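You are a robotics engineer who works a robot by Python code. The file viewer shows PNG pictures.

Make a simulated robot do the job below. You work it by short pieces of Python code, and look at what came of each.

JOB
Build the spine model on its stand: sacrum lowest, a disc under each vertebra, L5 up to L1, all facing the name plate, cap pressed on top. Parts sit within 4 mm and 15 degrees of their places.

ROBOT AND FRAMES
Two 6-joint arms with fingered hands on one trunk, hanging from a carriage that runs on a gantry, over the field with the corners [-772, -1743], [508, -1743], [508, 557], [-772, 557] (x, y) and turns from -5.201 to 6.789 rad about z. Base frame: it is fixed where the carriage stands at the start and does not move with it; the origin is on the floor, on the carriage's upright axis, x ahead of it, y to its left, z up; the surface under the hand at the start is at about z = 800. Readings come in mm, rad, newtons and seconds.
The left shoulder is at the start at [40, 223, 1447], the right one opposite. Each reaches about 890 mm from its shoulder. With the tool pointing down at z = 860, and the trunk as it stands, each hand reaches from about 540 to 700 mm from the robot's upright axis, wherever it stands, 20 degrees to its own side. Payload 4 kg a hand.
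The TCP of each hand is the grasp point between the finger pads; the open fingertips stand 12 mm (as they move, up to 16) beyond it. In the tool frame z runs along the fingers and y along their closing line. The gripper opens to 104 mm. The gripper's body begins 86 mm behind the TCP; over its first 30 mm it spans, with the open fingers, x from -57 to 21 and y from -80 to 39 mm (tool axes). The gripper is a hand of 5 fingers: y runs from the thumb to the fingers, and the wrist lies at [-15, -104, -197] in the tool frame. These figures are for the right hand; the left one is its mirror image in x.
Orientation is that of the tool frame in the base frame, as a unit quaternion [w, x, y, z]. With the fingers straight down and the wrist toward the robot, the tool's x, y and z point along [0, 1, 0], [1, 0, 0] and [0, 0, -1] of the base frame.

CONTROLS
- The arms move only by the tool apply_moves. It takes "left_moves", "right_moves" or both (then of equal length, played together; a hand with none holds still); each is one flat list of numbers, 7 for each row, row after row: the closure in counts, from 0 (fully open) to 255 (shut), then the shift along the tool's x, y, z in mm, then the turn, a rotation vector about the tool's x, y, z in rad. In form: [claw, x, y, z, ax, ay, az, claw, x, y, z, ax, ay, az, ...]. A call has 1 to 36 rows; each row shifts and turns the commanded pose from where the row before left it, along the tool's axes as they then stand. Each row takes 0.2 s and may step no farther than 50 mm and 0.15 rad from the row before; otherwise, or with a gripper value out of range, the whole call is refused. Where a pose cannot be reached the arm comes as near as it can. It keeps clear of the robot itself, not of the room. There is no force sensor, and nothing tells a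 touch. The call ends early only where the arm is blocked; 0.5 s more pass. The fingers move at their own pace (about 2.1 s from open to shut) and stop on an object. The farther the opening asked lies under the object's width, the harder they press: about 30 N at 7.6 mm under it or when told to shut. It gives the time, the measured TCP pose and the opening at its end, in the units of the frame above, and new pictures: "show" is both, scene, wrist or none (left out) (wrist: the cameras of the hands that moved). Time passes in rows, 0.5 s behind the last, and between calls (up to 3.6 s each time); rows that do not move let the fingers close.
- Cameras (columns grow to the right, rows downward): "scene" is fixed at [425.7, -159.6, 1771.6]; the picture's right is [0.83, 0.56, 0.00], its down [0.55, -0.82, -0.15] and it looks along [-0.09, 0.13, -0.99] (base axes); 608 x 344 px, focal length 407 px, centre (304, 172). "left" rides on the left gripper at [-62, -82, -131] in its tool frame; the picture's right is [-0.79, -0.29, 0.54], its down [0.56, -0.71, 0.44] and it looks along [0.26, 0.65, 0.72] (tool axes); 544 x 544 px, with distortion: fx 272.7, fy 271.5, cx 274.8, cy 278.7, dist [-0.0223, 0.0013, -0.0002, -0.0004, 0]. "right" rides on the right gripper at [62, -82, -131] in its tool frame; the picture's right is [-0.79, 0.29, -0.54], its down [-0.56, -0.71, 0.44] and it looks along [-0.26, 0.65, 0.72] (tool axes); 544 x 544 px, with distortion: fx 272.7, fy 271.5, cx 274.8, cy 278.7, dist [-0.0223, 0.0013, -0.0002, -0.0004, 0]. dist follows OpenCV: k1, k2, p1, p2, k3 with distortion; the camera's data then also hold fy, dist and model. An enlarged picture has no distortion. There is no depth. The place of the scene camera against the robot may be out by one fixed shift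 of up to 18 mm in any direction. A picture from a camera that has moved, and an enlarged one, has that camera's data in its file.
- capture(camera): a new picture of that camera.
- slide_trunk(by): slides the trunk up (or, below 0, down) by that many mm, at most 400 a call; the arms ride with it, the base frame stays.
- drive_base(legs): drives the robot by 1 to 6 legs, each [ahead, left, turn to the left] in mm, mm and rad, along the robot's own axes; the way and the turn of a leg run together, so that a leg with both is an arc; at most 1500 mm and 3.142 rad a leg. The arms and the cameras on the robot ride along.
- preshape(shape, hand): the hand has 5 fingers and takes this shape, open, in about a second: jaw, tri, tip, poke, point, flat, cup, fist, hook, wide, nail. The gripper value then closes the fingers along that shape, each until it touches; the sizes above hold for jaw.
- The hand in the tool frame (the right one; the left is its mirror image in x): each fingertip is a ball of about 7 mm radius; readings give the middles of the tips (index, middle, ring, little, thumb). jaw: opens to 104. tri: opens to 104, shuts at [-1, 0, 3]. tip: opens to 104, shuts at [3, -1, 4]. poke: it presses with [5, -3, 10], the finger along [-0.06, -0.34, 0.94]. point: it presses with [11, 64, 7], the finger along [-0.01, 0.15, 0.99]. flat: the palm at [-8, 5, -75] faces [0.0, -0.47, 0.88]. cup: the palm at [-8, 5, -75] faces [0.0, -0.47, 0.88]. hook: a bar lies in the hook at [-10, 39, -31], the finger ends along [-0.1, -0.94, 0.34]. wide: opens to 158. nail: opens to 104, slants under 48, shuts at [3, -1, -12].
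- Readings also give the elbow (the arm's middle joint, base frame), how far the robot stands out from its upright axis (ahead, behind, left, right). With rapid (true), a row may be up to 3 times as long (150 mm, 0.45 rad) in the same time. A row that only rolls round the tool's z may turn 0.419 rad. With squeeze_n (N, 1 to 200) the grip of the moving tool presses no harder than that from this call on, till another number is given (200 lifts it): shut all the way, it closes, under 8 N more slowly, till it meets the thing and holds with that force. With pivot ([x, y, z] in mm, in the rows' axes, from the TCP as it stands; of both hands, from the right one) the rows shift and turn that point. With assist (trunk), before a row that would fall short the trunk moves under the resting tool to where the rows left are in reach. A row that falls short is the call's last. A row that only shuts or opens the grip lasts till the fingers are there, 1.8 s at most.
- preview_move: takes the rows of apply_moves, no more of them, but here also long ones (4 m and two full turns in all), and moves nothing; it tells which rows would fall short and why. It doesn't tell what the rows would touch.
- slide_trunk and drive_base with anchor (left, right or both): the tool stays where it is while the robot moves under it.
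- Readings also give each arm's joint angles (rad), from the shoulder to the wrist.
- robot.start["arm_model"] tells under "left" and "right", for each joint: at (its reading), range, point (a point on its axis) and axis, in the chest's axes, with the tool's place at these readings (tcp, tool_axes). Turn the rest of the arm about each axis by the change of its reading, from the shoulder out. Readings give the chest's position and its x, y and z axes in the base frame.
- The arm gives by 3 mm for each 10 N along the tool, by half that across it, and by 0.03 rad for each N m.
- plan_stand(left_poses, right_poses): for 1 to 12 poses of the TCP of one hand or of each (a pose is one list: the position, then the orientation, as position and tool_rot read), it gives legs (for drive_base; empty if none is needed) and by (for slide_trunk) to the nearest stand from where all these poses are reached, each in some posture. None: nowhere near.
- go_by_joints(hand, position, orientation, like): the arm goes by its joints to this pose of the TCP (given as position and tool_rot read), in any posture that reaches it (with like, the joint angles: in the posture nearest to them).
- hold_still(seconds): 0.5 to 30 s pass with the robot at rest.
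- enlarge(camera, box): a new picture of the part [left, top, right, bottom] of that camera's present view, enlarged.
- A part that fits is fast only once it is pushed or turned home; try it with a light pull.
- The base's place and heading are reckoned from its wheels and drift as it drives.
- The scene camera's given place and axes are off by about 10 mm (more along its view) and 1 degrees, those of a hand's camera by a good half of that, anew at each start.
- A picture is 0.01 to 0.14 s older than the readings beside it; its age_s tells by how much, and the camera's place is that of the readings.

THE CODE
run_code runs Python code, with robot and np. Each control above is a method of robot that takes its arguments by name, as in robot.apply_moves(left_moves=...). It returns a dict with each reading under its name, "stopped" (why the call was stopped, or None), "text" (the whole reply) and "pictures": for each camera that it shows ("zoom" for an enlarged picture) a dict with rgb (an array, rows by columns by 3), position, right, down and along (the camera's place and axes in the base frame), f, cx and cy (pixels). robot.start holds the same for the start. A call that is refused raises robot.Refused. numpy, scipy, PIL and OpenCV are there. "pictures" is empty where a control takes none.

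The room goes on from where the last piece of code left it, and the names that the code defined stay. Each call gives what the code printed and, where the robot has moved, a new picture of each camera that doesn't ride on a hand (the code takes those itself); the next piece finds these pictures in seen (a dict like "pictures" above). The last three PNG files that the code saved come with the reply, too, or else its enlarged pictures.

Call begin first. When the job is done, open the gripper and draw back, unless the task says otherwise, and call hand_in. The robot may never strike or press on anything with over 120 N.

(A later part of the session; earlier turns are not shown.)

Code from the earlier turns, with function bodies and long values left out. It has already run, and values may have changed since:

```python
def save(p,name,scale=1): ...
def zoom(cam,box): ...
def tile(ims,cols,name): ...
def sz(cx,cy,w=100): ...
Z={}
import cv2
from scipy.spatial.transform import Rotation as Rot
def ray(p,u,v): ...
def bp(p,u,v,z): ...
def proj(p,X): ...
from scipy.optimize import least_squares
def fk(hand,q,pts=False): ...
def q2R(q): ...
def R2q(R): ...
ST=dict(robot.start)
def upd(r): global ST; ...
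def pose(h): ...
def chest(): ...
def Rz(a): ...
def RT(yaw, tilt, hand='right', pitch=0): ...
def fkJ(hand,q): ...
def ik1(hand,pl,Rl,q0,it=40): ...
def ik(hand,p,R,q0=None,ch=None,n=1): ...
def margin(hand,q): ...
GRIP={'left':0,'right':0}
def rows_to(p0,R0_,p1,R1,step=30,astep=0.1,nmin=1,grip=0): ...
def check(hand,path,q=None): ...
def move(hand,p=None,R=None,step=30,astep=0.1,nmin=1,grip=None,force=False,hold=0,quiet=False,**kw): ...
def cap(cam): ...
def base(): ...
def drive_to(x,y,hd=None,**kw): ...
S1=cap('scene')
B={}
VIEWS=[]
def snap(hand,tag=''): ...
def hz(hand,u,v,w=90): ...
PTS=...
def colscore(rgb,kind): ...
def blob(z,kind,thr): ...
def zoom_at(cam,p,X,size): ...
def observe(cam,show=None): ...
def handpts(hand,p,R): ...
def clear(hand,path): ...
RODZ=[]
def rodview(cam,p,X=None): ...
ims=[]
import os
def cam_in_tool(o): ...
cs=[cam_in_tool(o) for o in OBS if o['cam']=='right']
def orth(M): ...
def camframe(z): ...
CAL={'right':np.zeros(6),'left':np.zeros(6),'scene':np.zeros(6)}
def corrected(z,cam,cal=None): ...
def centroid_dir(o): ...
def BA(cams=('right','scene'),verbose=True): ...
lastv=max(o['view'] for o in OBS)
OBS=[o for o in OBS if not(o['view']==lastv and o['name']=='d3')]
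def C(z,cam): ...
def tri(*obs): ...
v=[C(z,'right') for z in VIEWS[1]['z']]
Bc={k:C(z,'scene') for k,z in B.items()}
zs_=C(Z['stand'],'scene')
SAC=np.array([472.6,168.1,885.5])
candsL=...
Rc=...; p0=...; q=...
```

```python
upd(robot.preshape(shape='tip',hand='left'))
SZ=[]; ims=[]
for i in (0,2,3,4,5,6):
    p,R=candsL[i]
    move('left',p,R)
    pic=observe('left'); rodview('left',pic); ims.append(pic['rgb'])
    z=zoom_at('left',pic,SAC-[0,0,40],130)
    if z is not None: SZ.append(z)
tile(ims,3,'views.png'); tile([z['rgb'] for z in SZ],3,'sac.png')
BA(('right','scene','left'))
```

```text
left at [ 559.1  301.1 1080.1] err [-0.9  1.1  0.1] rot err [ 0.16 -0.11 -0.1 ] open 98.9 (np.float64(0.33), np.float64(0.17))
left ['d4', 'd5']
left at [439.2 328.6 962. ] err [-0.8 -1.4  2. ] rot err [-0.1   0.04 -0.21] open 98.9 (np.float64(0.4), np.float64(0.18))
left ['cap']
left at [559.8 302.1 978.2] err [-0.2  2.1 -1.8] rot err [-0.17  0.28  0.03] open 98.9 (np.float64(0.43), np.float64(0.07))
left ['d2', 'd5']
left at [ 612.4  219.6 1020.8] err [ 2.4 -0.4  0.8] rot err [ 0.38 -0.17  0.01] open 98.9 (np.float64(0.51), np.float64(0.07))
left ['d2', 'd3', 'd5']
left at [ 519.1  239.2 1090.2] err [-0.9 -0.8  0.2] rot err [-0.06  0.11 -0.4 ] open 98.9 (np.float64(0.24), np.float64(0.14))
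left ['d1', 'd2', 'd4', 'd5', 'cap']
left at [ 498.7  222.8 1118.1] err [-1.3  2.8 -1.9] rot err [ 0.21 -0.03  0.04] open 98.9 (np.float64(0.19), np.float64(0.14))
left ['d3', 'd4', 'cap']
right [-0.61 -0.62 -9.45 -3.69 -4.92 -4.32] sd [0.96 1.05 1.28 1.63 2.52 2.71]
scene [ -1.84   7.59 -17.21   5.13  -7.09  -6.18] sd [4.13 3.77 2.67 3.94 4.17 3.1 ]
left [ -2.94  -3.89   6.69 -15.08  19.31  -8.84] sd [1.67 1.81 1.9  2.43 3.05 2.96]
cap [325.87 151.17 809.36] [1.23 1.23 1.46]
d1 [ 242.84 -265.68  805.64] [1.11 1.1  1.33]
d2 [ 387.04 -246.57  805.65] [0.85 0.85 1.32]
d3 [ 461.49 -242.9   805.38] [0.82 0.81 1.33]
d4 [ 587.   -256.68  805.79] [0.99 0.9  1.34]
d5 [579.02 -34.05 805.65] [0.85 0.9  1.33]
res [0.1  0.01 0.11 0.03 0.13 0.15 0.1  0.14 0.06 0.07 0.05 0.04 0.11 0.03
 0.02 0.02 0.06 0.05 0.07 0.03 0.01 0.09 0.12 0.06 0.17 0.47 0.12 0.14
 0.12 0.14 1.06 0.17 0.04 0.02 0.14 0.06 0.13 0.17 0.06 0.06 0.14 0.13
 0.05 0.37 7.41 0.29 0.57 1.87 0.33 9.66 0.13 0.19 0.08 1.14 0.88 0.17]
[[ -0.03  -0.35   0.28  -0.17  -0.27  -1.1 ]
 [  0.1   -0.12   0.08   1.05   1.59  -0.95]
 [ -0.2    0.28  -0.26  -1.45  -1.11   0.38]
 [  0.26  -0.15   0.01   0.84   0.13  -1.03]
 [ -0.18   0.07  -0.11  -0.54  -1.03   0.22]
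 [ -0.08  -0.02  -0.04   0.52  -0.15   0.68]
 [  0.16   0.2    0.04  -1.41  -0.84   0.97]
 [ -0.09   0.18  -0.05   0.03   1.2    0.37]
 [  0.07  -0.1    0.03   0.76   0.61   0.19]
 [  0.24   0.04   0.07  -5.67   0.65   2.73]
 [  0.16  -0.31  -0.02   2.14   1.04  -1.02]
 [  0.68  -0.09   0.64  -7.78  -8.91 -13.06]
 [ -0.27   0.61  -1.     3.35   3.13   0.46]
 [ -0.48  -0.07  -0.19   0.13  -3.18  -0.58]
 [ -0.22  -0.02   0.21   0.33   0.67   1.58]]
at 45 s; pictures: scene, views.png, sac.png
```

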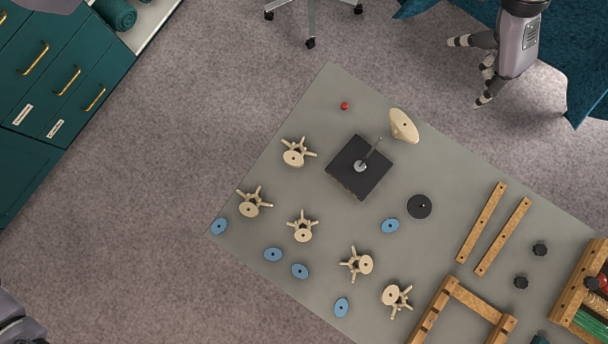

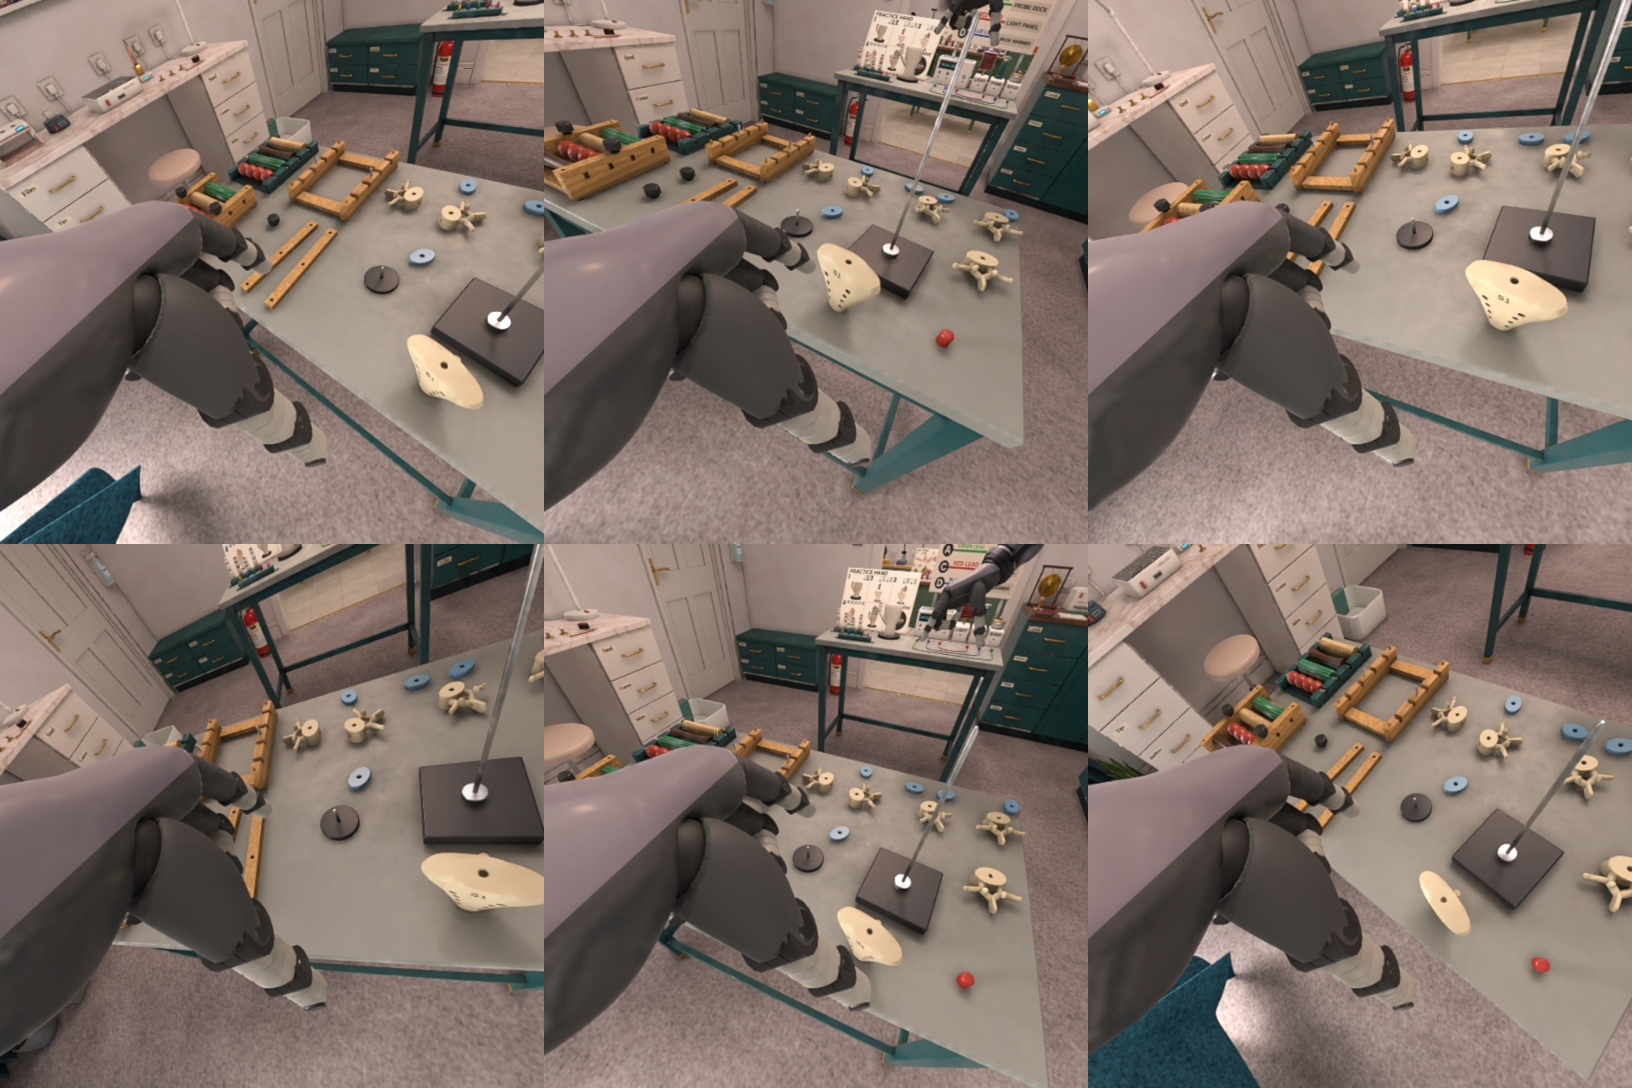

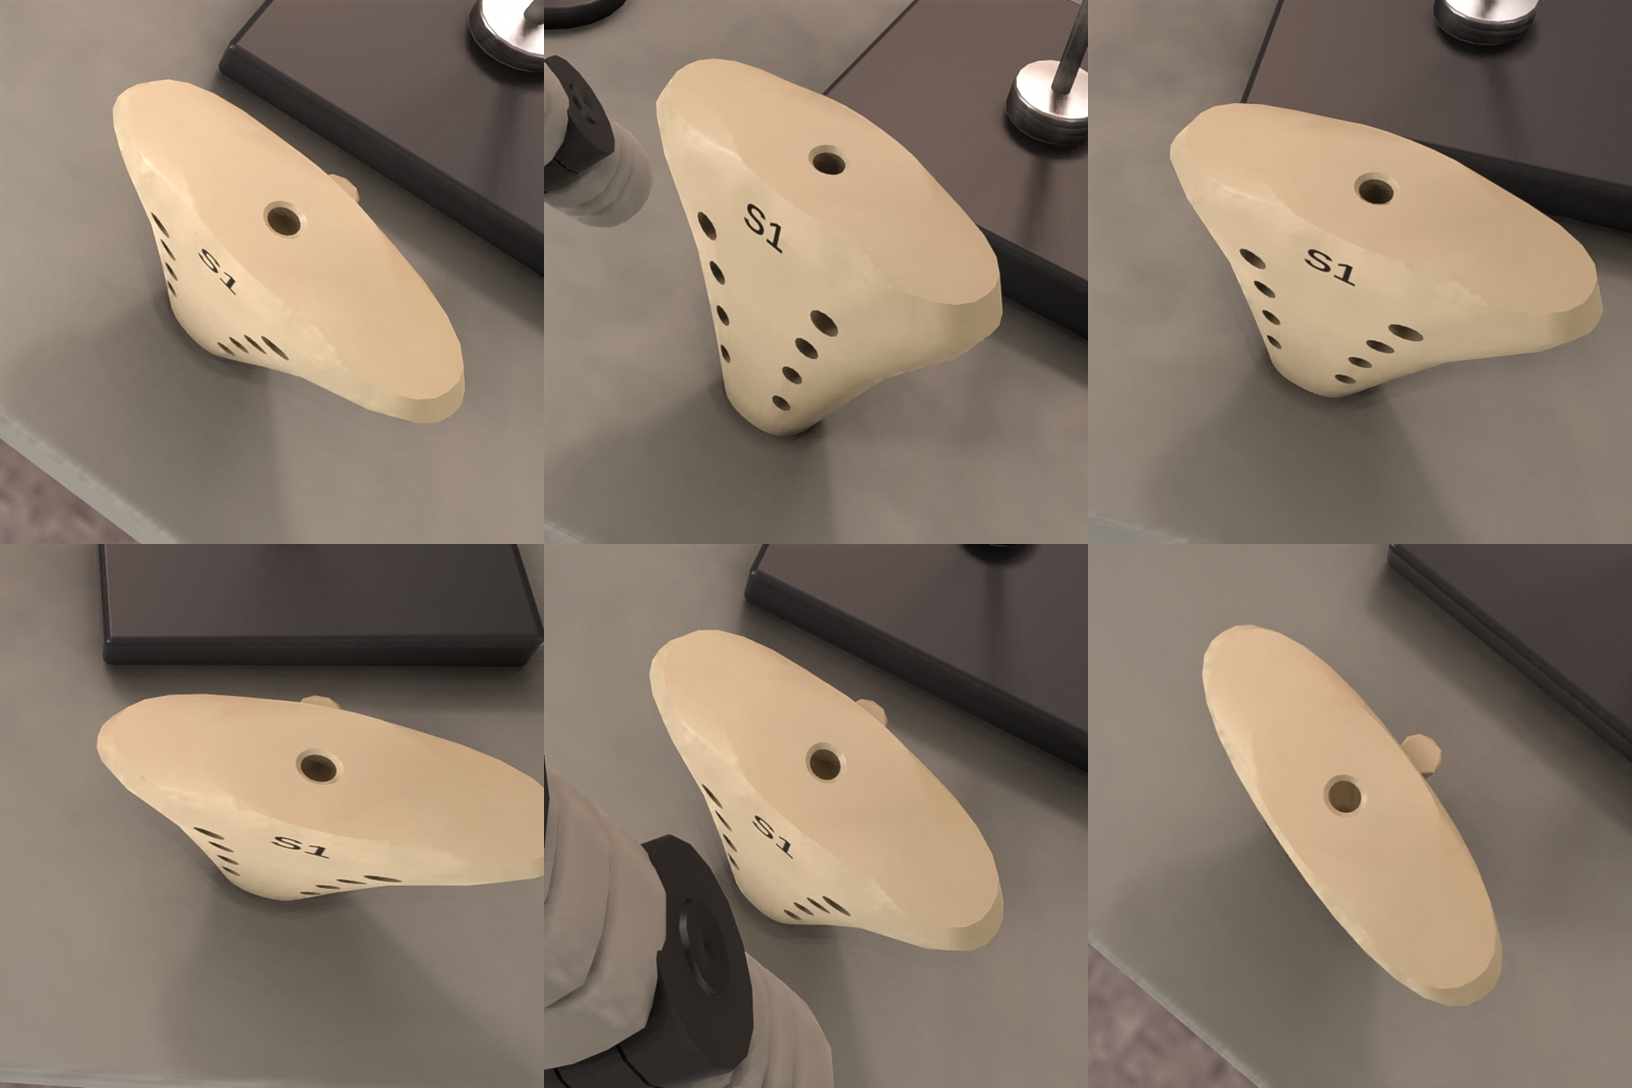

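```python
def area_ok(o):
    z=C(o['z'],o['cam']); X=PTS[o['name']]
    P=np.array([bp(z,u,w,X[2])[:2] for u,w in o['cont']]).astype(np.float32)
    o_,d=ray(z,*o['uv']); el=np.arcsin(-d[2])
    return round(cv2.contourArea(P)/(np.pi*22.6*16+9*38/np.tan(el)),2)
print([(o['name'],o['view'],area_ok(o)) for o in OBS if o['cam']=='left'])
OBS=[o for o in OBS if not(o['cam']=='left' and o['name']!='cap' and area_ok(o)<0.9)]
OBS=[o for o in OBS if o['name']!='cap' or True]
BA(('right','scene','left'))
SC=[C(z,'left') for z in SZ]
hs=[(284,218),(828-544,160),(1376-1088,189),(319,767-544),(825-544,763-544),(1344-1088,795-544)]
print(tri(*zip(SC,hs)))
```

```text
[('d4', 11, np.float64(0.05)), ('d5', 11, np.float64(0.05)), ('cap', 12, np.float64(0.36)), ('d2', 13, np.float64(0.25)), ('d5', 13, np.float64(0.05)), ('d2', 14, np.float64(0.91)), ('d3', 14, np.float64(0.96)), ('d5', 14, np.float64(0.05)), ('d1', 15, np.float64(0.9)), ('d2', 15, np.float64(0.36)), ('d4', 15, np.float64(0.05)), ('d5', 15, np.float64(0.05)), ('cap', 15, np.float64(0.31)), ('d3', 16, np.float64(0.94)), ('d4', 16, np.float64(0.05)), ('cap', 16, np.float64(0.27))]
right [-0.39 -0.76 -9.17 -4.13 -4.74 -2.97] sd [0.92 1.03 1.26 1.65 2.54 2.75]
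scene [  0.63   7.58 -18.26   5.5   -8.87  -4.47] sd [4.25 5.21 2.76 5.31 4.27 3.16]
left [-0.21 -4.67  1.66 -9.55  9.29  1.44] sd [1.95 3.92 2.38 5.38 3.8  3.82]
cap [326.46 152.2  808.94] [1.27 1.39 1.53]
d1 [ 242.51 -265.12  805.01] [1.1  1.09 1.33]
d2 [ 387.25 -246.23  805.02] [0.81 0.83 1.33]
d3 [ 461.67 -242.73  805.02] [0.78 0.78 1.33]
d4 [ 587.36 -256.51  805.02] [0.96 0.87 1.33]
d5 [579.7  -33.61 805.  ] [0.85 0.94 1.33]
res [0.11 0.12 0.05 0.03 0.08 0.06 0.02 0.14 0.03 0.06 0.07 0.07 0.11 0.04
 0.01 0.04 0.06 0.03 0.04 0.04 0.01 0.08 0.12 0.06 0.17 0.51 0.12 0.06
 0.03 0.09 0.93 0.22 0.04 0.02 0.06 0.06 0.12 0.17 0.03 0.05 0.01 0.14
 0.14 0.03 0.04 0.02 0.02]
[[ 0.08 -0.25  0.1   0.08 -0.07 -1.  ]
 [ 0.   -0.15  0.21  1.15  1.45 -0.87]
 [-0.37  0.22 -0.21 -1.72 -1.96  0.25]
 [ 0.14 -0.08  0.16  0.49 -0.04 -0.97]
 [-0.15  0.08 -0.15 -0.63 -0.89  0.21]
 [-0.04  0.02 -0.03  0.35  0.04  0.44]
 [ 0.21  0.14  0.06 -0.81 -0.45  1.02]
 [ 0.    0.07 -0.19  0.15  1.04  0.62]
 [ 0.07 -0.07  0.03  0.55  0.57  0.13]
 [-0.01 -0.06  0.02  0.35 -0.09 -0.14]
 [-0.01  0.07 -0.07 -0.26  0.52  0.11]
 [ 0.05 -0.03  0.13 -0.27 -0.36  0.38]
 [-0.02  0.   -0.07  0.04  0.08 -0.33]]
(array([473.04, 168.64, 884.92]), array([1.38, 0.57, 0.28, 0.68, 0.63, 0.4 ]))
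at 45 s; pictures: none, as the robot has not moved
```

```python
def rectify(z,O,ex,ey,half=(60,60),s=4,grid=10):
    xs=np.arange(-half[0],half[0],1/s); ys=np.arange(half[1],-half[1],-1/s)
    X=np.array(O)+xs[None,:,None]*np.array(ex)+ys[:,None,None]*np.array(ey)
    uv=proj(z,X.reshape(-1,3)).reshape(len(ys),len(xs),2).astype(np.float32)-0.5
    im=cv2.remap(np.asarray(z['rgb']).astype(np.uint8),uv[...,0],uv[...,1],cv2.INTER_LINEAR)
    if grid:
        ov=im.copy()
        for g in range(-200,201,grid):
            c=(255,0,0) if g==0 else (0,255,255)
            cv2.line(ov,(int((g+half[0])*s),0),(int((g+half[0])*s),im.shape[0]),c,1)
            cv2.line(ov,(0,int((half[1]-g)*s)),(im.shape[1],int((half[1]-g)*s)),c,1)
        im=cv2.addWeighted(im,0.65,ov,0.35,0)
    return im
def U(a): return np.array([np.cos(np.radians(a)),np.sin(np.radians(a)),0])
SAC=np.array([472.9,168.4,885.1])
v=[C(z,'right') for z in VIEWS[1]['z']]; Bc={k:C(z,'scene') for k,z in B.items()}
a=-22
ims=[rectify(SC[5],SAC,U(a),U(a+90),s=5),rectify(Bc['sac'],SAC,U(a),U(a+90),s=5),rectify(v[0],SAC-[0,0,45],U(a),[0,0,1],s=5),
     rectify(SC[2],SAC-[0,0,45],U(a),[0,0,1],s=5),rectify(SC[1],SAC-[0,0,45],U(a),[0,0,1],s=5),rectify(SC[4],SAC,U(a),U(a+90),s=5)]
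tile(ims,3,'z.png')
```

```text
at 45 s; pictures: z.png
```

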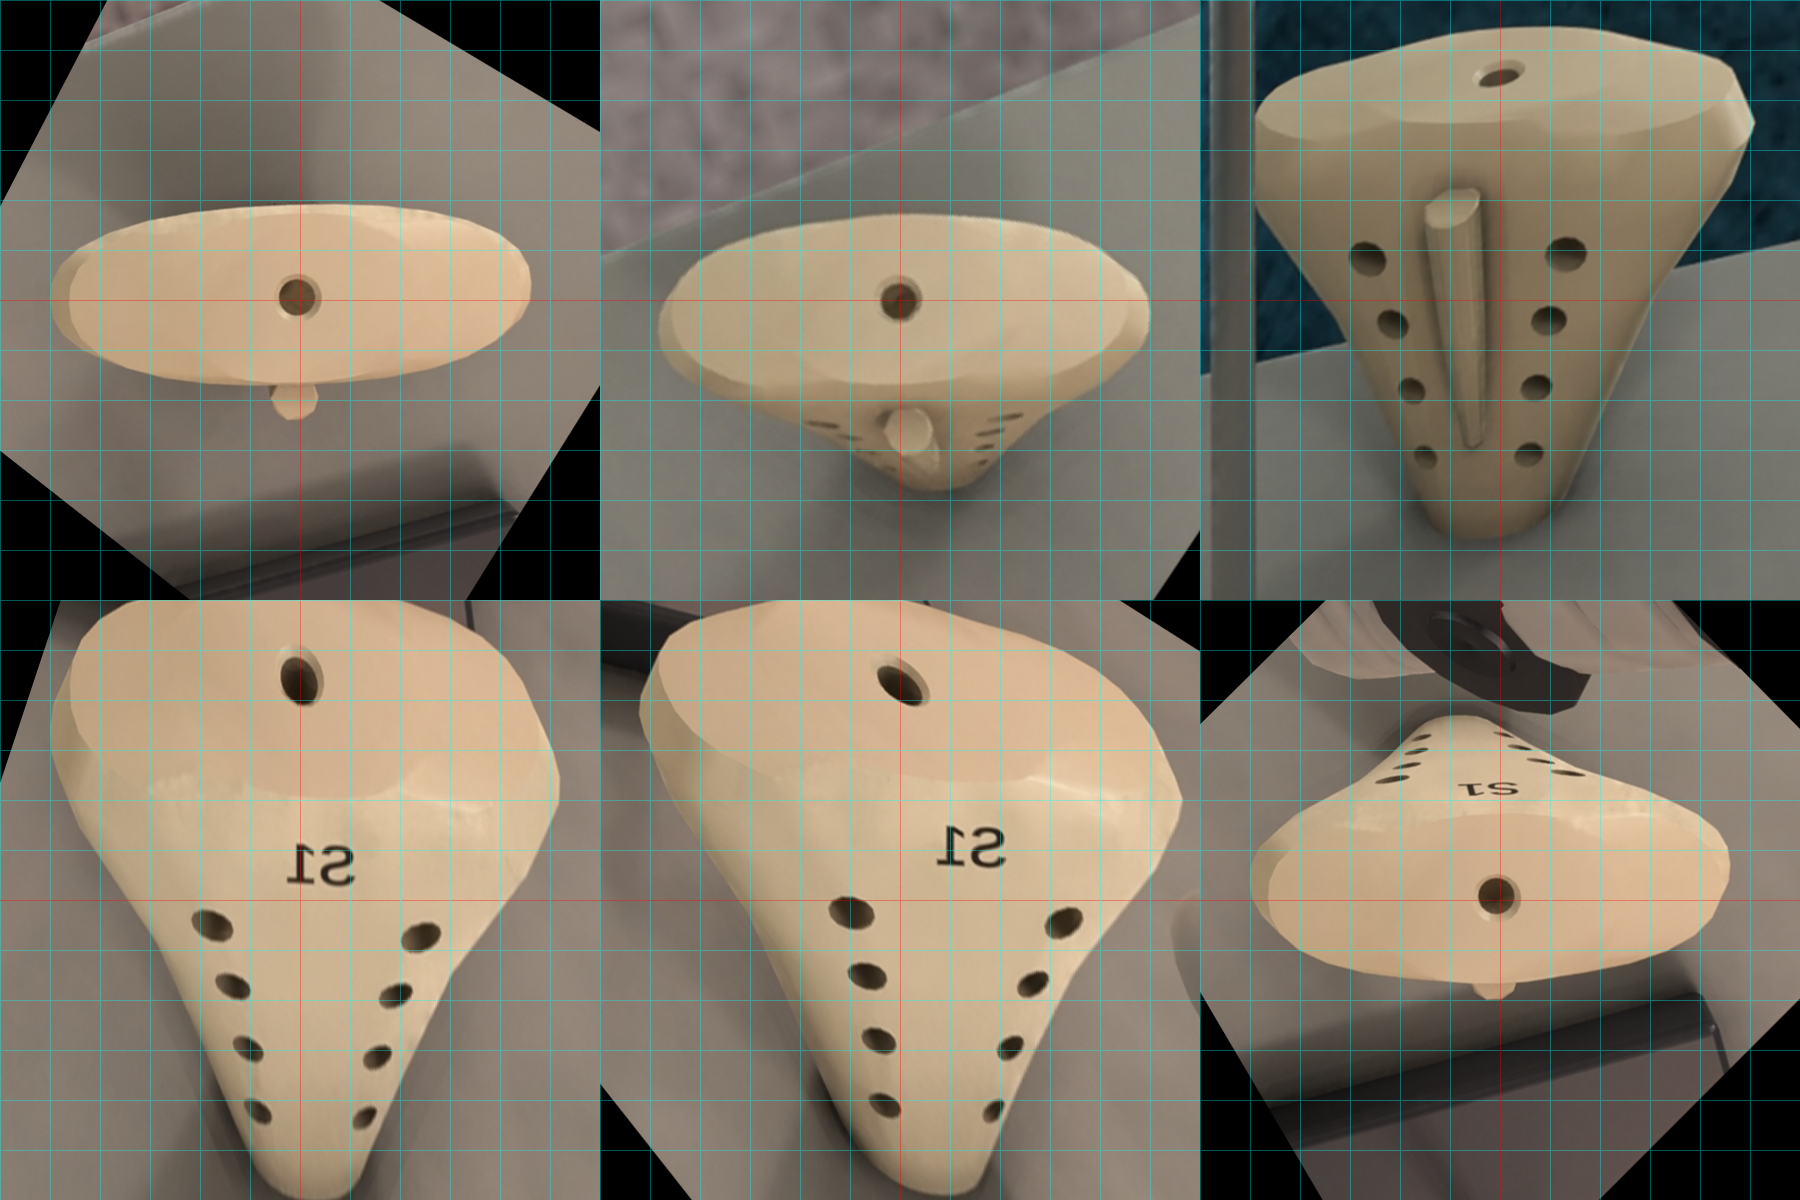

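```python
def grip(hand,g,n=1,**kw):
    GRIP[hand]=g
    return upd(robot.apply_moves(**{hand+'_moves':[float(g),0,0,0,0,0,0]*n},**kw))
upd(robot.preshape(shape='tri',hand='left'))
FT={'left':{},'right':{}}; ims=[]
for g in (0,40,80,110,140,170,200):
    r=upd(robot.apply_moves(left_moves=[g,0,0,0,0,0,0]*3,right_moves=[g,0,0,0,0,0,0]*3))
    for h in ('left','right'):
        FT[h][g]=(ST[h+'_opening'],np.array(ST[h+'_fingertips']))
        f=FT[h][g][1]; print(h,g,ST[h+'_opening'],f[0],f[1],f[4])
    if g in(110,170): ims+= [cap('left')['rgb'],cap('right')['rgb']]
upd(robot.apply_moves(left_moves=[0,0,0,0,0,0,0]*2,right_moves=[0,0,0,0,0,0,0]*2))
tile(ims,2,'z.png')
```

```text
left 0 103.9 [-11.3  57.9   3.4] [ 8.6 58.9  4. ] [  0.  -59.    2.4]
right 0 103.9 [11.1 57.8  2.8] [-10.5  -4.1 -46.8] [ -0.5 -59.9   1.5]
left 40 88.6 [-10.   50.8   4.2] [10.5 50.4  4.2] [  0.3 -52.1   3.9]
right 40 86.6 [ 9.5 50.1  3.5] [-10.5  -4.1 -46.8] [  0.1 -52.2   2.6]
left 80 72.7 [-9.2 41.1  3.9] [10.  42.4  4.6] [  0.4 -44.1   2.5]
right 80 72.9 [ 9.3 41.8  4.4] [-10.5  -4.1 -46.8] [ -0.4 -43.4   3.4]
left 110 61.0 [-9.  37.2  4.6] [ 9.7 37.3  4.2] [  0.3 -38.1   2.8]
right 110 59.2 [ 9.5 35.9  4. ] [-10.5  -4.1 -46.8] [ -0.1 -38.1   3.6]
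left 140 46.4 [-7.3 30.2  4.3] [ 9.5 29.9  3.5] [ -0.4 -32.6   2.4]
right 140 46.8 [ 8.6 29.9  4.1] [-10.5  -4.1 -46.8] [  0.2 -30.8   3. ]
left 170 34.4 [-8.5 23.6  4.1] [10.5 23.6  4.3] [  0.2 -25.7   2.3]
right 170 35.0 [ 7.4 24.   4.1] [-10.5  -4.1 -46.8] [ -0.1 -25.4   2.7]
left 200 22.3 [-7.3 19.5  3.6] [ 9.6 19.3  3.5] [ -0.4 -19.3   3.2]
right 200 23.4 [ 7.8 17.9  4.1] [-10.5  -4.1 -46.8] [  0.1 -18.8   3.5]
at 57 s; pictures: scene, z.png
```

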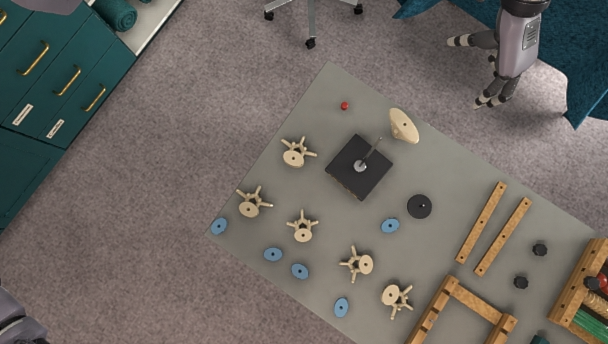

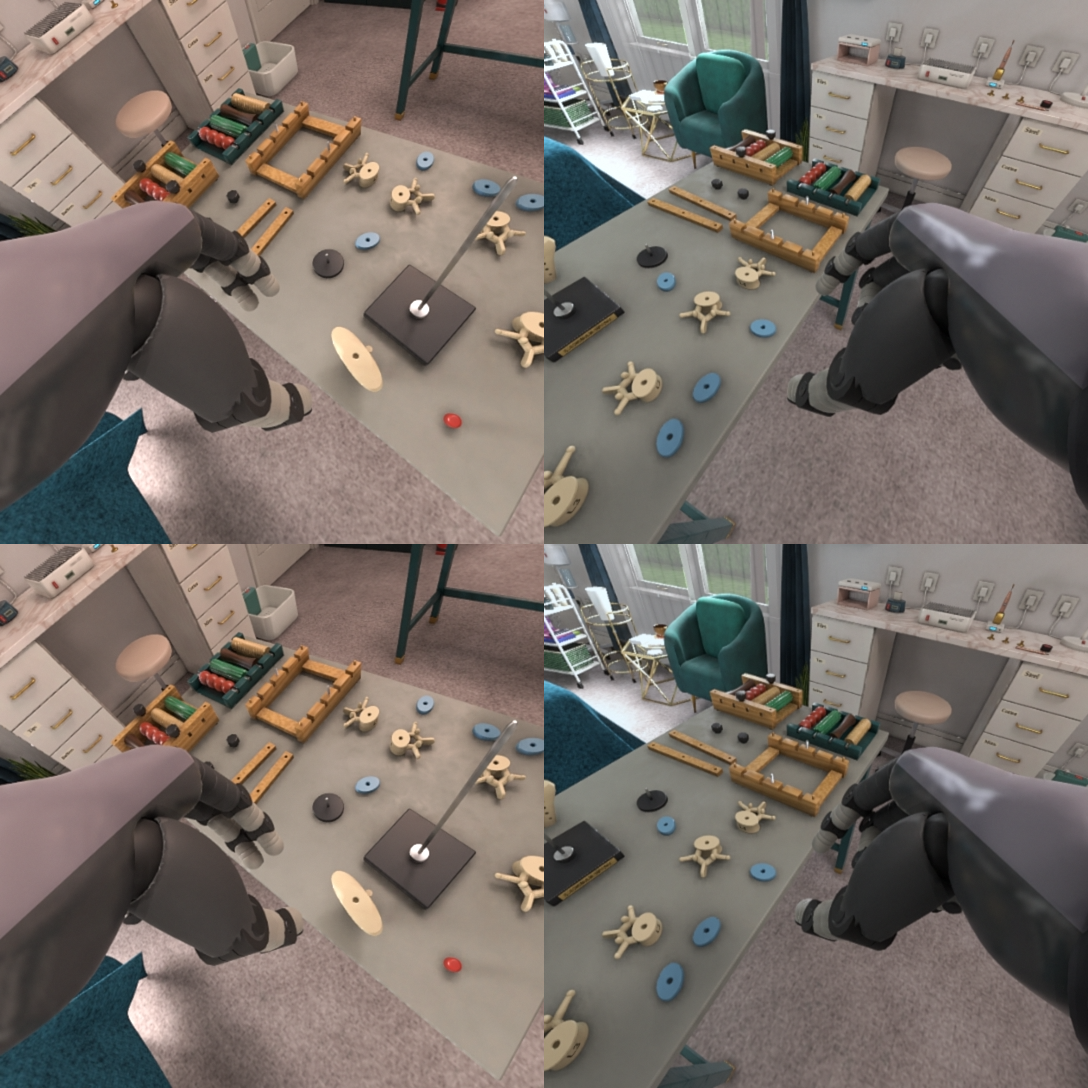

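```python
def chf(x,y,hd,cz): return (np.array([x,y,cz],float),Rz(hd))
def evalstand(hand,poses,x,y,hd,cz):
    q=np.array([0.3,0.3,0,1.4,0.7,-1.2,-0.3]); m=9
    for p,R in poses:
        q,e=ik(hand,p,R,q0=q,ch=chf(x,y,hd,cz))
        if e>1 or q[5]>0: return -1,q
        m=min(m,margin(hand,q),(q[3]-0.45))
    return m,q
def search(hand,poses,hds,czs,xs=(400,470,540,600),ys=(150,230,310,390),top=6):
    s=1 if hand=='left' else -1; out=[]; p=np.array(poses[0][0],float)
    for hd in hds:
        for cz in czs:
            for rx in xs:
                for ry in ys:
                    b=p-Rz(hd)@np.array([rx,s*ry,0])
                    if not(-760<b[0]<500 and -1700<b[1]<550): continue
                    m,q=evalstand(hand,poses,b[0],b[1],hd,cz)
                    if m>0: out.append((round(m,2),round(b[0]),round(b[1]),hd,cz,rx,ry,np.round(q,2)))
    out.sort(key=lambda t:-t[0])
    for o in out[:top]: print(o)
    return out
Rp=RT(-110,30,'left')
o1=search('left',[([473,168,879],Rp),([473,168,1000],Rp)],(-50,-60,-70,-80),(1447,1507))
Rq=RT(83.3,30,'left')
print(); o2=search('left',[([441,42,1210],Rq),([441,42,1050],Rq),([441,42,905],Rq)],(40,55,65,75,90),(1507,1545))
print('crest',tri((SC[5],(1421-1088,752-544)),(v[0],(245,241)),(Bc['sac'],(355,913-688))))
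```

```text
(np.float64(0.76), 19, 494, -80, 1447, 400, 390, array([-0.08,  0.9 ,  0.  ,  1.66,  1.63, -1.18, -0.43]))
(np.float64(0.73), 98, 508, -80, 1507, 400, 310, array([-0.07,  0.59,  0.  ,  1.69,  1.32, -1.22, -0.4 ]))
(np.float64(0.66), 177, 522, -80, 1507, 400, 230, array([-0.08,  0.37,  0.  ,  1.81,  1.07, -1.3 , -0.3 ]))
(np.float64(0.65), 98, 508, -80, 1447, 400, 310, array([-0.1 ,  0.72,  0.  ,  1.86,  1.39, -1.21, -0.24]))
(np.float64(0.62), 45, 438, -70, 1447, 400, 310, array([ 0.  ,  0.68,  0.  ,  1.78,  1.42, -1.39, -0.4 ]))
(np.float64(0.59), -30, 410, -70, 1447, 400, 390, array([ 0.04,  0.82,  0.  ,  1.57,  1.6 , -1.4 , -0.58]))

(np.float64(0.52), 351, -627, 55, 1507, 600, 310, array([ 0.32,  0.14,  0.  ,  0.99,  0.39, -0.52,  0.43]))
(np.float64(0.5), 451, -624, 55, 1507, 540, 390, array([ 0.15,  0.32,  0.  ,  1.16,  0.64, -0.56,  0.34]))
(np.float64(0.5), 494, -578, 65, 1545, 540, 310, array([ 0.21,  0.21,  0.  ,  1.04,  0.74, -0.55,  0.04]))
(np.float64(0.49), 468, -633, 65, 1507, 600, 310, array([ 0.37,  0.19,  0.  ,  0.94,  0.68, -0.61,  0.07]))
(np.float64(0.46), 278, -604, 40, 1507, 540, 390, array([ 0.11,  0.23,  0.  ,  1.17,  0.13, -0.48,  0.92]))
(np.float64(0.46), 451, -624, 55, 1545, 540, 390, array([ 0.23,  0.3 ,  0.  ,  0.95,  0.78, -0.46,  0.15]))
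crest (array([465.28, 147.82, 872.55]), array([0.21, 0.23, 0.37]))
at 57 s; pictures: none, as the robot has not moved
```

```python
Sc=C(S1,'scene')
for n,(u,w,z) in dict(cab_floor1=(135,78,0),cab_floor2=(0,232,0),cab_floor3=(182,0,0),stool=(310,42,0),bed=(576,130,0),bed2=(393,16,0)).items(): print(n,bp(Sc,u,w,z))
upd(robot.slide_trunk(by=38))
move('left',[520,310,1240],RT(-25,30,'left'))
move('right',[500,-330,1240],RT(15,30))
print(ST['left_joint angles'],ST['right_joint angles'],ST['left_elbow'],ST['right_elbow'],ST['stands out'],ST['chest position'])
tile([cap('left')['rgb'],cap('right')['rgb'],VIEWS[12]['pic']['rgb']],3,'z.png')
```

```text
cab_floor1 [-638.6   -16.09    0.  ]
cab_floor2 [-690.78 -907.68    0.  ]
cab_floor3 [-694.67  420.41    0.  ]
stool [-66.66 586.49   0.  ]
bed [1162.38  908.14   -0.  ]
bed2 [184.79 915.43   0.  ]
left at [ 518.4  311.  1240.1] err [-1.6  1.   0.1] rot err [0.05 0.31 0.33] open 102.5 (np.float64(0.22), np.float64(0.17))
right at [ 499.1 -329.5 1242.1] err [-0.9  0.5  2.1] rot err [-0.21 -0.26 -0.33] open 101.9 (np.float64(0.6), np.float64(0.07))
[0.374, 0.627, 0.0, 1.773, 1.278, -1.529, 0.04] [0.197, 0.794, 0.0, 1.929, 1.288, -1.304, 0.237] [168.2, 426.3, 1294.7] [121.1, -467.7, 1314.6] [604.0, 94.0, 506.0, 545.0] [-0.6, -0.3, 1546.1]
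at 61 s; pictures: scene, z.png
```

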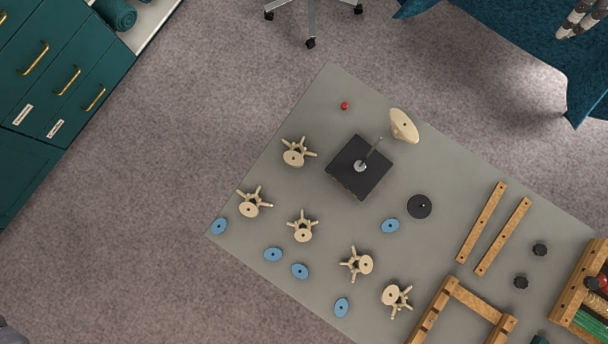

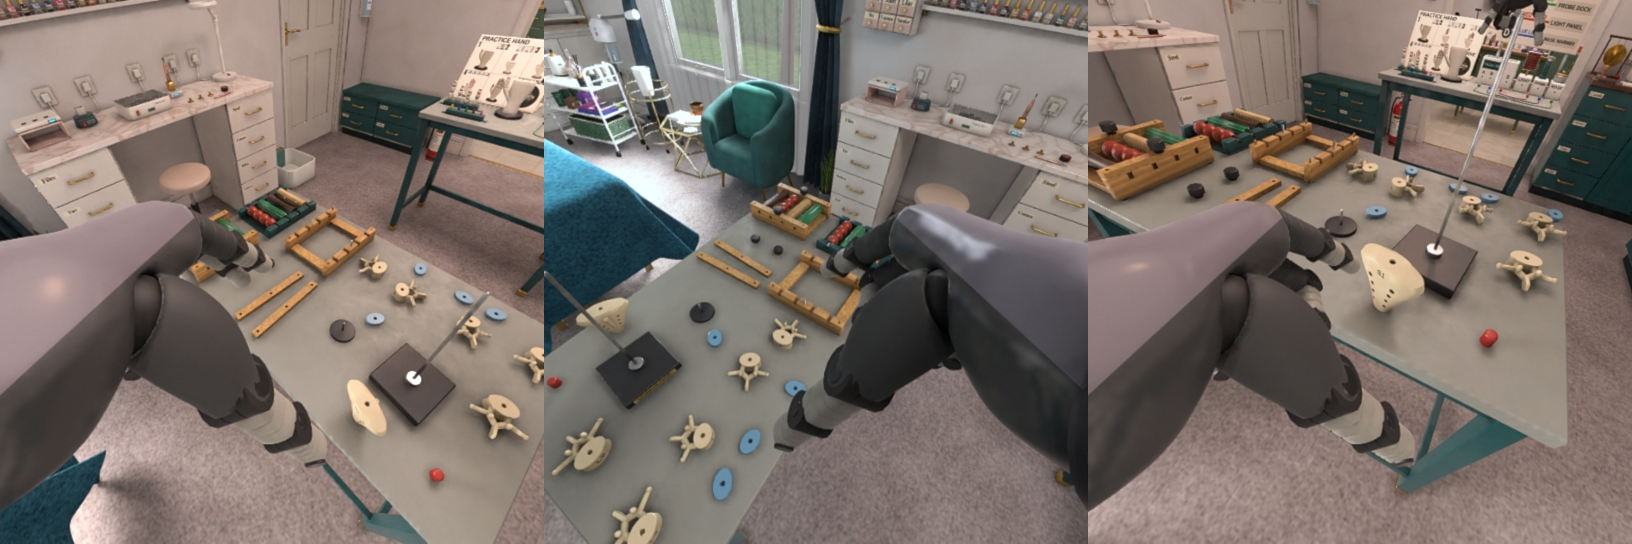

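```python
def observe(cam,show=None,store=True,names=None,T=None):
    if cam=='scene': p=cap('scene'); ps=None
    else: p=snap(cam); ps=pose(cam)
    ims=[];got=[];out=[]
    for n,X in PTS.items():
        if names is not None and n not in names: continue
        z=zoom_at(cam,C(p,cam),X if T is None else T(X),90)
        if z is None: continue
        kind='red' if n=='cap' else 'blue'
        sc=colscore(z['rgb'],kind); bg=np.median(sc); hi=np.percentile(sc,99 if n=='cap' else 96)
        im=np.asarray(z['rgb']).astype(np.uint8).copy(); ims.append(im)
        if hi-bg<0.06: continue
        b=blob(z,kind,bg+(hi-bg)*(0.3 if n=='cap' else 0.4))
        if b is not None and b[4]>0.978:
            o=dict(cam=cam,pose=ps,name=n,uv=(b[1],b[2]),z={k:v for k,v in z.items() if k!='rgb'},cont=b[5],view=len(VIEWS)-1 if cam!='scene' else -1)
            a=area_ok(o)
            if n=='cap' or 0.9<a<1.1:
                out.append(o); cv2.polylines(im,[b[5]],True,(255,255,0),1); got.append((n,float(a)))
    if store: OBS.extend(out)
    if show and ims: tile(ims,3,show)
    print(cam,got); return p,out
observe('left','z.png'); observe('right')
BA(('right','scene','left'))
r=upd(robot.drive_base(legs=[[0,0,float(np.radians(-80))]])); print(ST['robot x, y, heading'],ST['left_position'],ST['right_position'])
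r=drive_to(98,508)
```

```text
left [('d2', 0.99), ('d3', 1.01), ('d4', 0.94), ('d5', 0.98), ('cap', 0.29)]
right [('d2', 1.01), ('d3', 1.01), ('d5', 0.95), ('cap', 0.36)]
right [-0.29 -0.73 -9.36 -4.35 -4.47 -2.34] sd [0.88 0.95 1.17 1.49 2.25 2.42]
scene [  0.18   8.69 -18.93   6.71  -8.27  -3.78] sd [4.04 3.39 2.01 3.44 4.07 2.83]
left [-0.77 -4.21  1.45 -8.73  9.84  1.72] sd [1.5  1.7  1.69 2.52 2.53 2.53]
cap [326.62 152.57 808.94] [1.04 0.99 1.25]
d1 [ 242.37 -265.01  805.04] [0.91 0.99 1.17]
d2 [ 387.19 -246.22  805.04] [0.73 0.77 1.17]
d3 [ 461.66 -242.79  805.04] [0.72 0.73 1.16]
d4 [ 587.28 -256.68  805.05] [0.83 0.81 1.17]
d5 [579.93 -33.64 805.02] [0.75 0.8  1.17]
res [0.1  0.1  0.04 0.06 0.09 0.06 0.03 0.12 0.02 0.05 0.07 0.07 0.13 0.05
 0.02 0.04 0.09 0.07 0.03 0.04 0.01 0.12 0.19 0.09 0.16 0.51 0.12 0.06
 0.04 0.07 0.92 0.2  0.03 0.02 0.06 0.06 0.09 0.11 0.02 0.04 0.01 0.13
 0.13 0.04 0.06 0.01 0.01 0.08 0.05 0.14 0.08 0.06 0.08 0.04 0.06 0.02]
[[ 0.06 -0.29  0.05  0.31 -0.1  -0.93]
 [-0.   -0.18  0.2   1.48  1.37 -0.91]
 [-0.44  0.18 -0.19 -1.71 -2.    0.35]
 [ 0.13 -0.1   0.22  0.62 -0.02 -0.68]
 [-0.14  0.06 -0.15 -0.51 -0.77  0.31]
 [-0.04  0.05 -0.04  0.33  0.2   0.67]
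 [ 0.21  0.1   0.05 -0.45 -0.38  1.29]
 [ 0.04  0.05 -0.25  0.36  0.91  0.75]
 [ 0.08 -0.1   0.03  0.79  0.68  0.19]
 [ 0.   -0.07  0.01  0.45 -0.01 -0.21]
 [-0.02  0.08 -0.05 -0.36  0.35  0.2 ]
 [ 0.11 -0.04  0.15 -0.48 -0.35  0.17]
 [ 0.   -0.03 -0.01  0.06 -0.07 -0.44]
 [-0.1   0.05 -0.09  0.2   0.23  0.31]
 [ 0.01  0.18  0.04 -1.82 -0.24 -1.14]]
[0.4, 3.1, -1.393] [396.2, -457.4, 1240.0] [-238.2, -549.4, 1241.4]
base [95.7, 518.9, -1.402] chest [97.3, 520.5, 1544.8] R [-144.9, -27.4, 1241.7] L [491.2, 59.3, 1239.7]
at 69 s; pictures: scene, z.png
```

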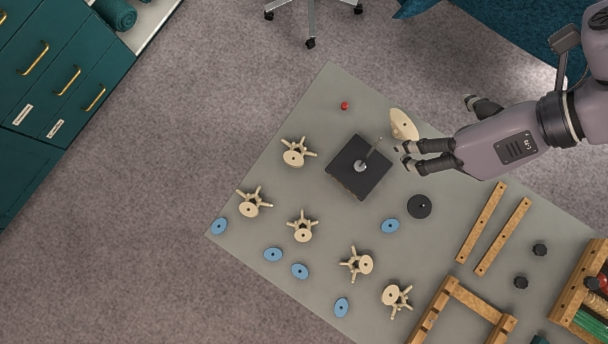

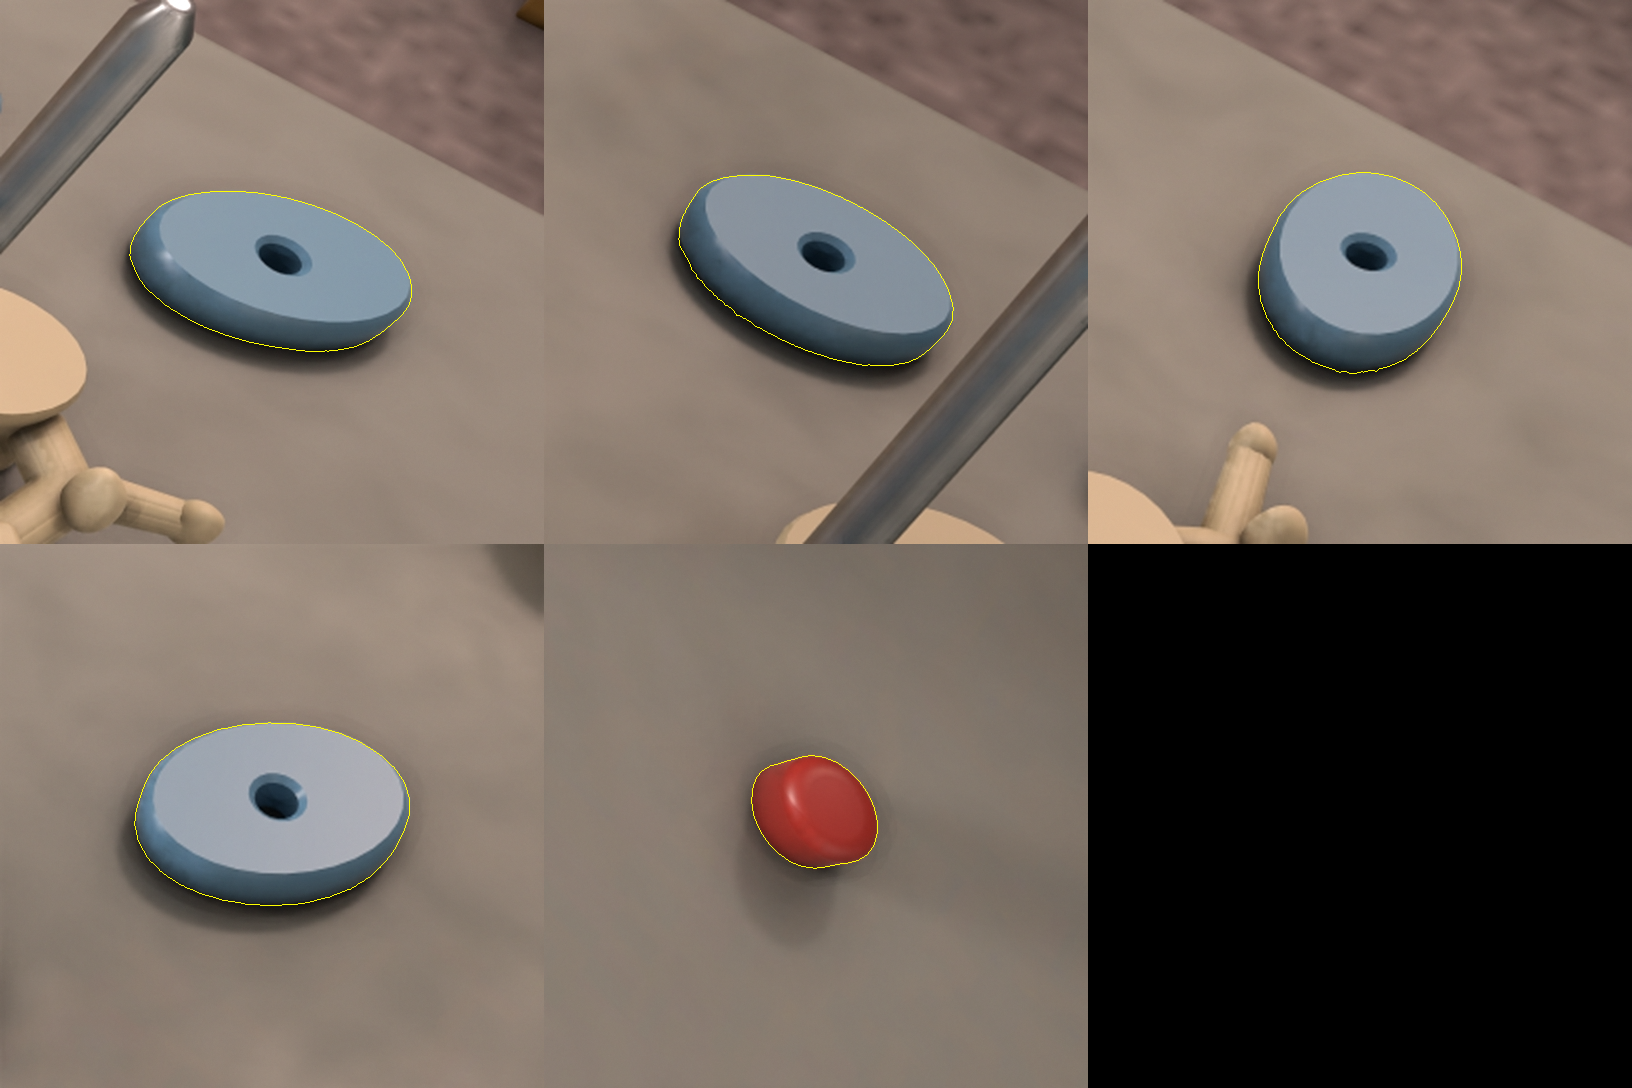

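```python
DR=np.zeros(3)  # map->odom: rotation (deg) about rod, shift
def T(X):
    X=np.array(X,float); c=np.array([441,42,0.]); return Rz(DR[2])@(X-c)+c+np.array([DR[0],DR[1],0])
def localize(cams,show=None):
    global DR
    A=[];Bm=[];W=[]
    for cam in cams:
        p,out=observe(cam,show,store=False,T=T)
        for o in out:
            oo,R=corrected(o['z'],cam); d=R@centroid_dir(o); X=PTS[o['name']]
            Y=oo+d*(X[2]-oo[2])/d[2]; A.append(X);Bm.append(Y);W.append(d[2]**2*300/np.linalg.norm(Y-oo))
    if len(A)<1: print('no landmarks'); return p
    d0=DR.copy()
    def f(x):
        global DR
        DR=x; return np.r_[np.concatenate([(T(a)-b)[:2]*w for a,b,w in zip(A,Bm,W)]),(x[2]-d0[2])*0.3]
    s=least_squares(f,d0); DR=s.x; print('DR',DR,'res',[np.round((T(a)-b)[:2],1) for a,b in zip(A,Bm)])
    return p
move('left',[500,190,1200],RT(-110,30,'left'))
p=localize(['left']); save(p,'l.png',1.5)
```

```text
left at [ 498.9  190.6 1200.2] err [-1.1  0.6  0.2] rot err [-0.11  0.04 -0.01] open 102.5 (np.float64(0.49), np.float64(0.17))
left [('cap', 0.3)]
DR [-4.02 -0.58  0.  ] res [array([-0., -0.])]
at 71 s; pictures: scene, l.png
```

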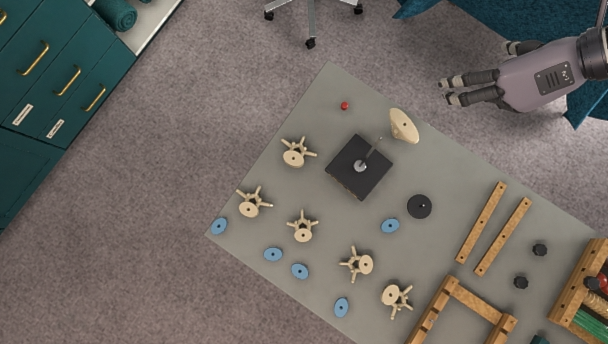

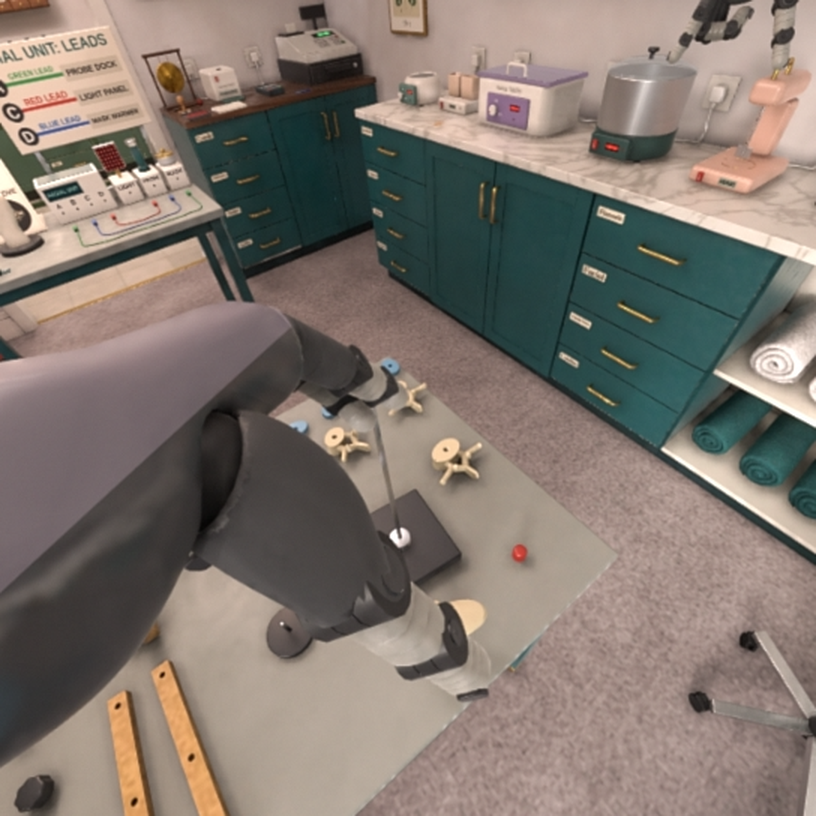

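```python
def Rax(axis,deg): return Rot.from_rotvec(np.radians(deg)*np.array(axis,float)/np.linalg.norm(axis)).as_matrix()
Rs=Rax(U(-20),-1.9)@RT(-110,30,'left')
tips=np.array([[-8,24,4],[10,24,4.2],[0.2,-25.5,2.6]])
print((tips@Rs.T))
Rs2=Rax(U(-20),1.9)@RT(-110,30,'left'); print(tips@Rs2.T)
if abs((tips@Rs2.T)[2,2]-(tips@Rs2.T)[:2,2].mean())<abs((tips@Rs.T)[2,2]-(tips@Rs.T)[:2,2].mean()): Rs=Rs2
move('left',[485,195,1080],Rs,grip=70)
upd(robot.slide_trunk(by=-60))
move('left',T(SAC)+[10,5,75],Rs)
p=snap('left'); pc=C(p,'left')
z=zoom_at('left',pc,T(SAC),110); zc=C(z,'left')
tile([p['rgb'],z['rgb'],rectify(zc,T(SAC),U(-20),U(70),s=4.5)],3,'z.png')
print(ST['left_joint angles'],ST['left_opening'])
```

```text
[[-16.59 -19.47   1.33]
 [ -2.14 -25.05  -7.84]
 [  7.63  24.26  -3.2 ]]
[[-16.6  -19.5   -0.26]
 [ -1.94 -24.51  -9.43]
 [  7.68  24.41  -1.5 ]]
left at [ 485.5  194.  1079.3] err [ 0.5 -1.  -0.7] rot err [ 0.12  0.14 -0.03] open 73.8 (np.float64(0.51), np.float64(0.11))
left at [479.6 172.8 959.3] err [ 0.72 -0.02 -0.8 ] rot err [ 0.09  0.15 -0.14] open 74.7 (np.float64(0.77), np.float64(0.08))
[-0.038, 0.574, 0.0, 1.587, 1.354, -1.196, -0.503] 74.7
at 75 s; pictures: scene, z.png
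```

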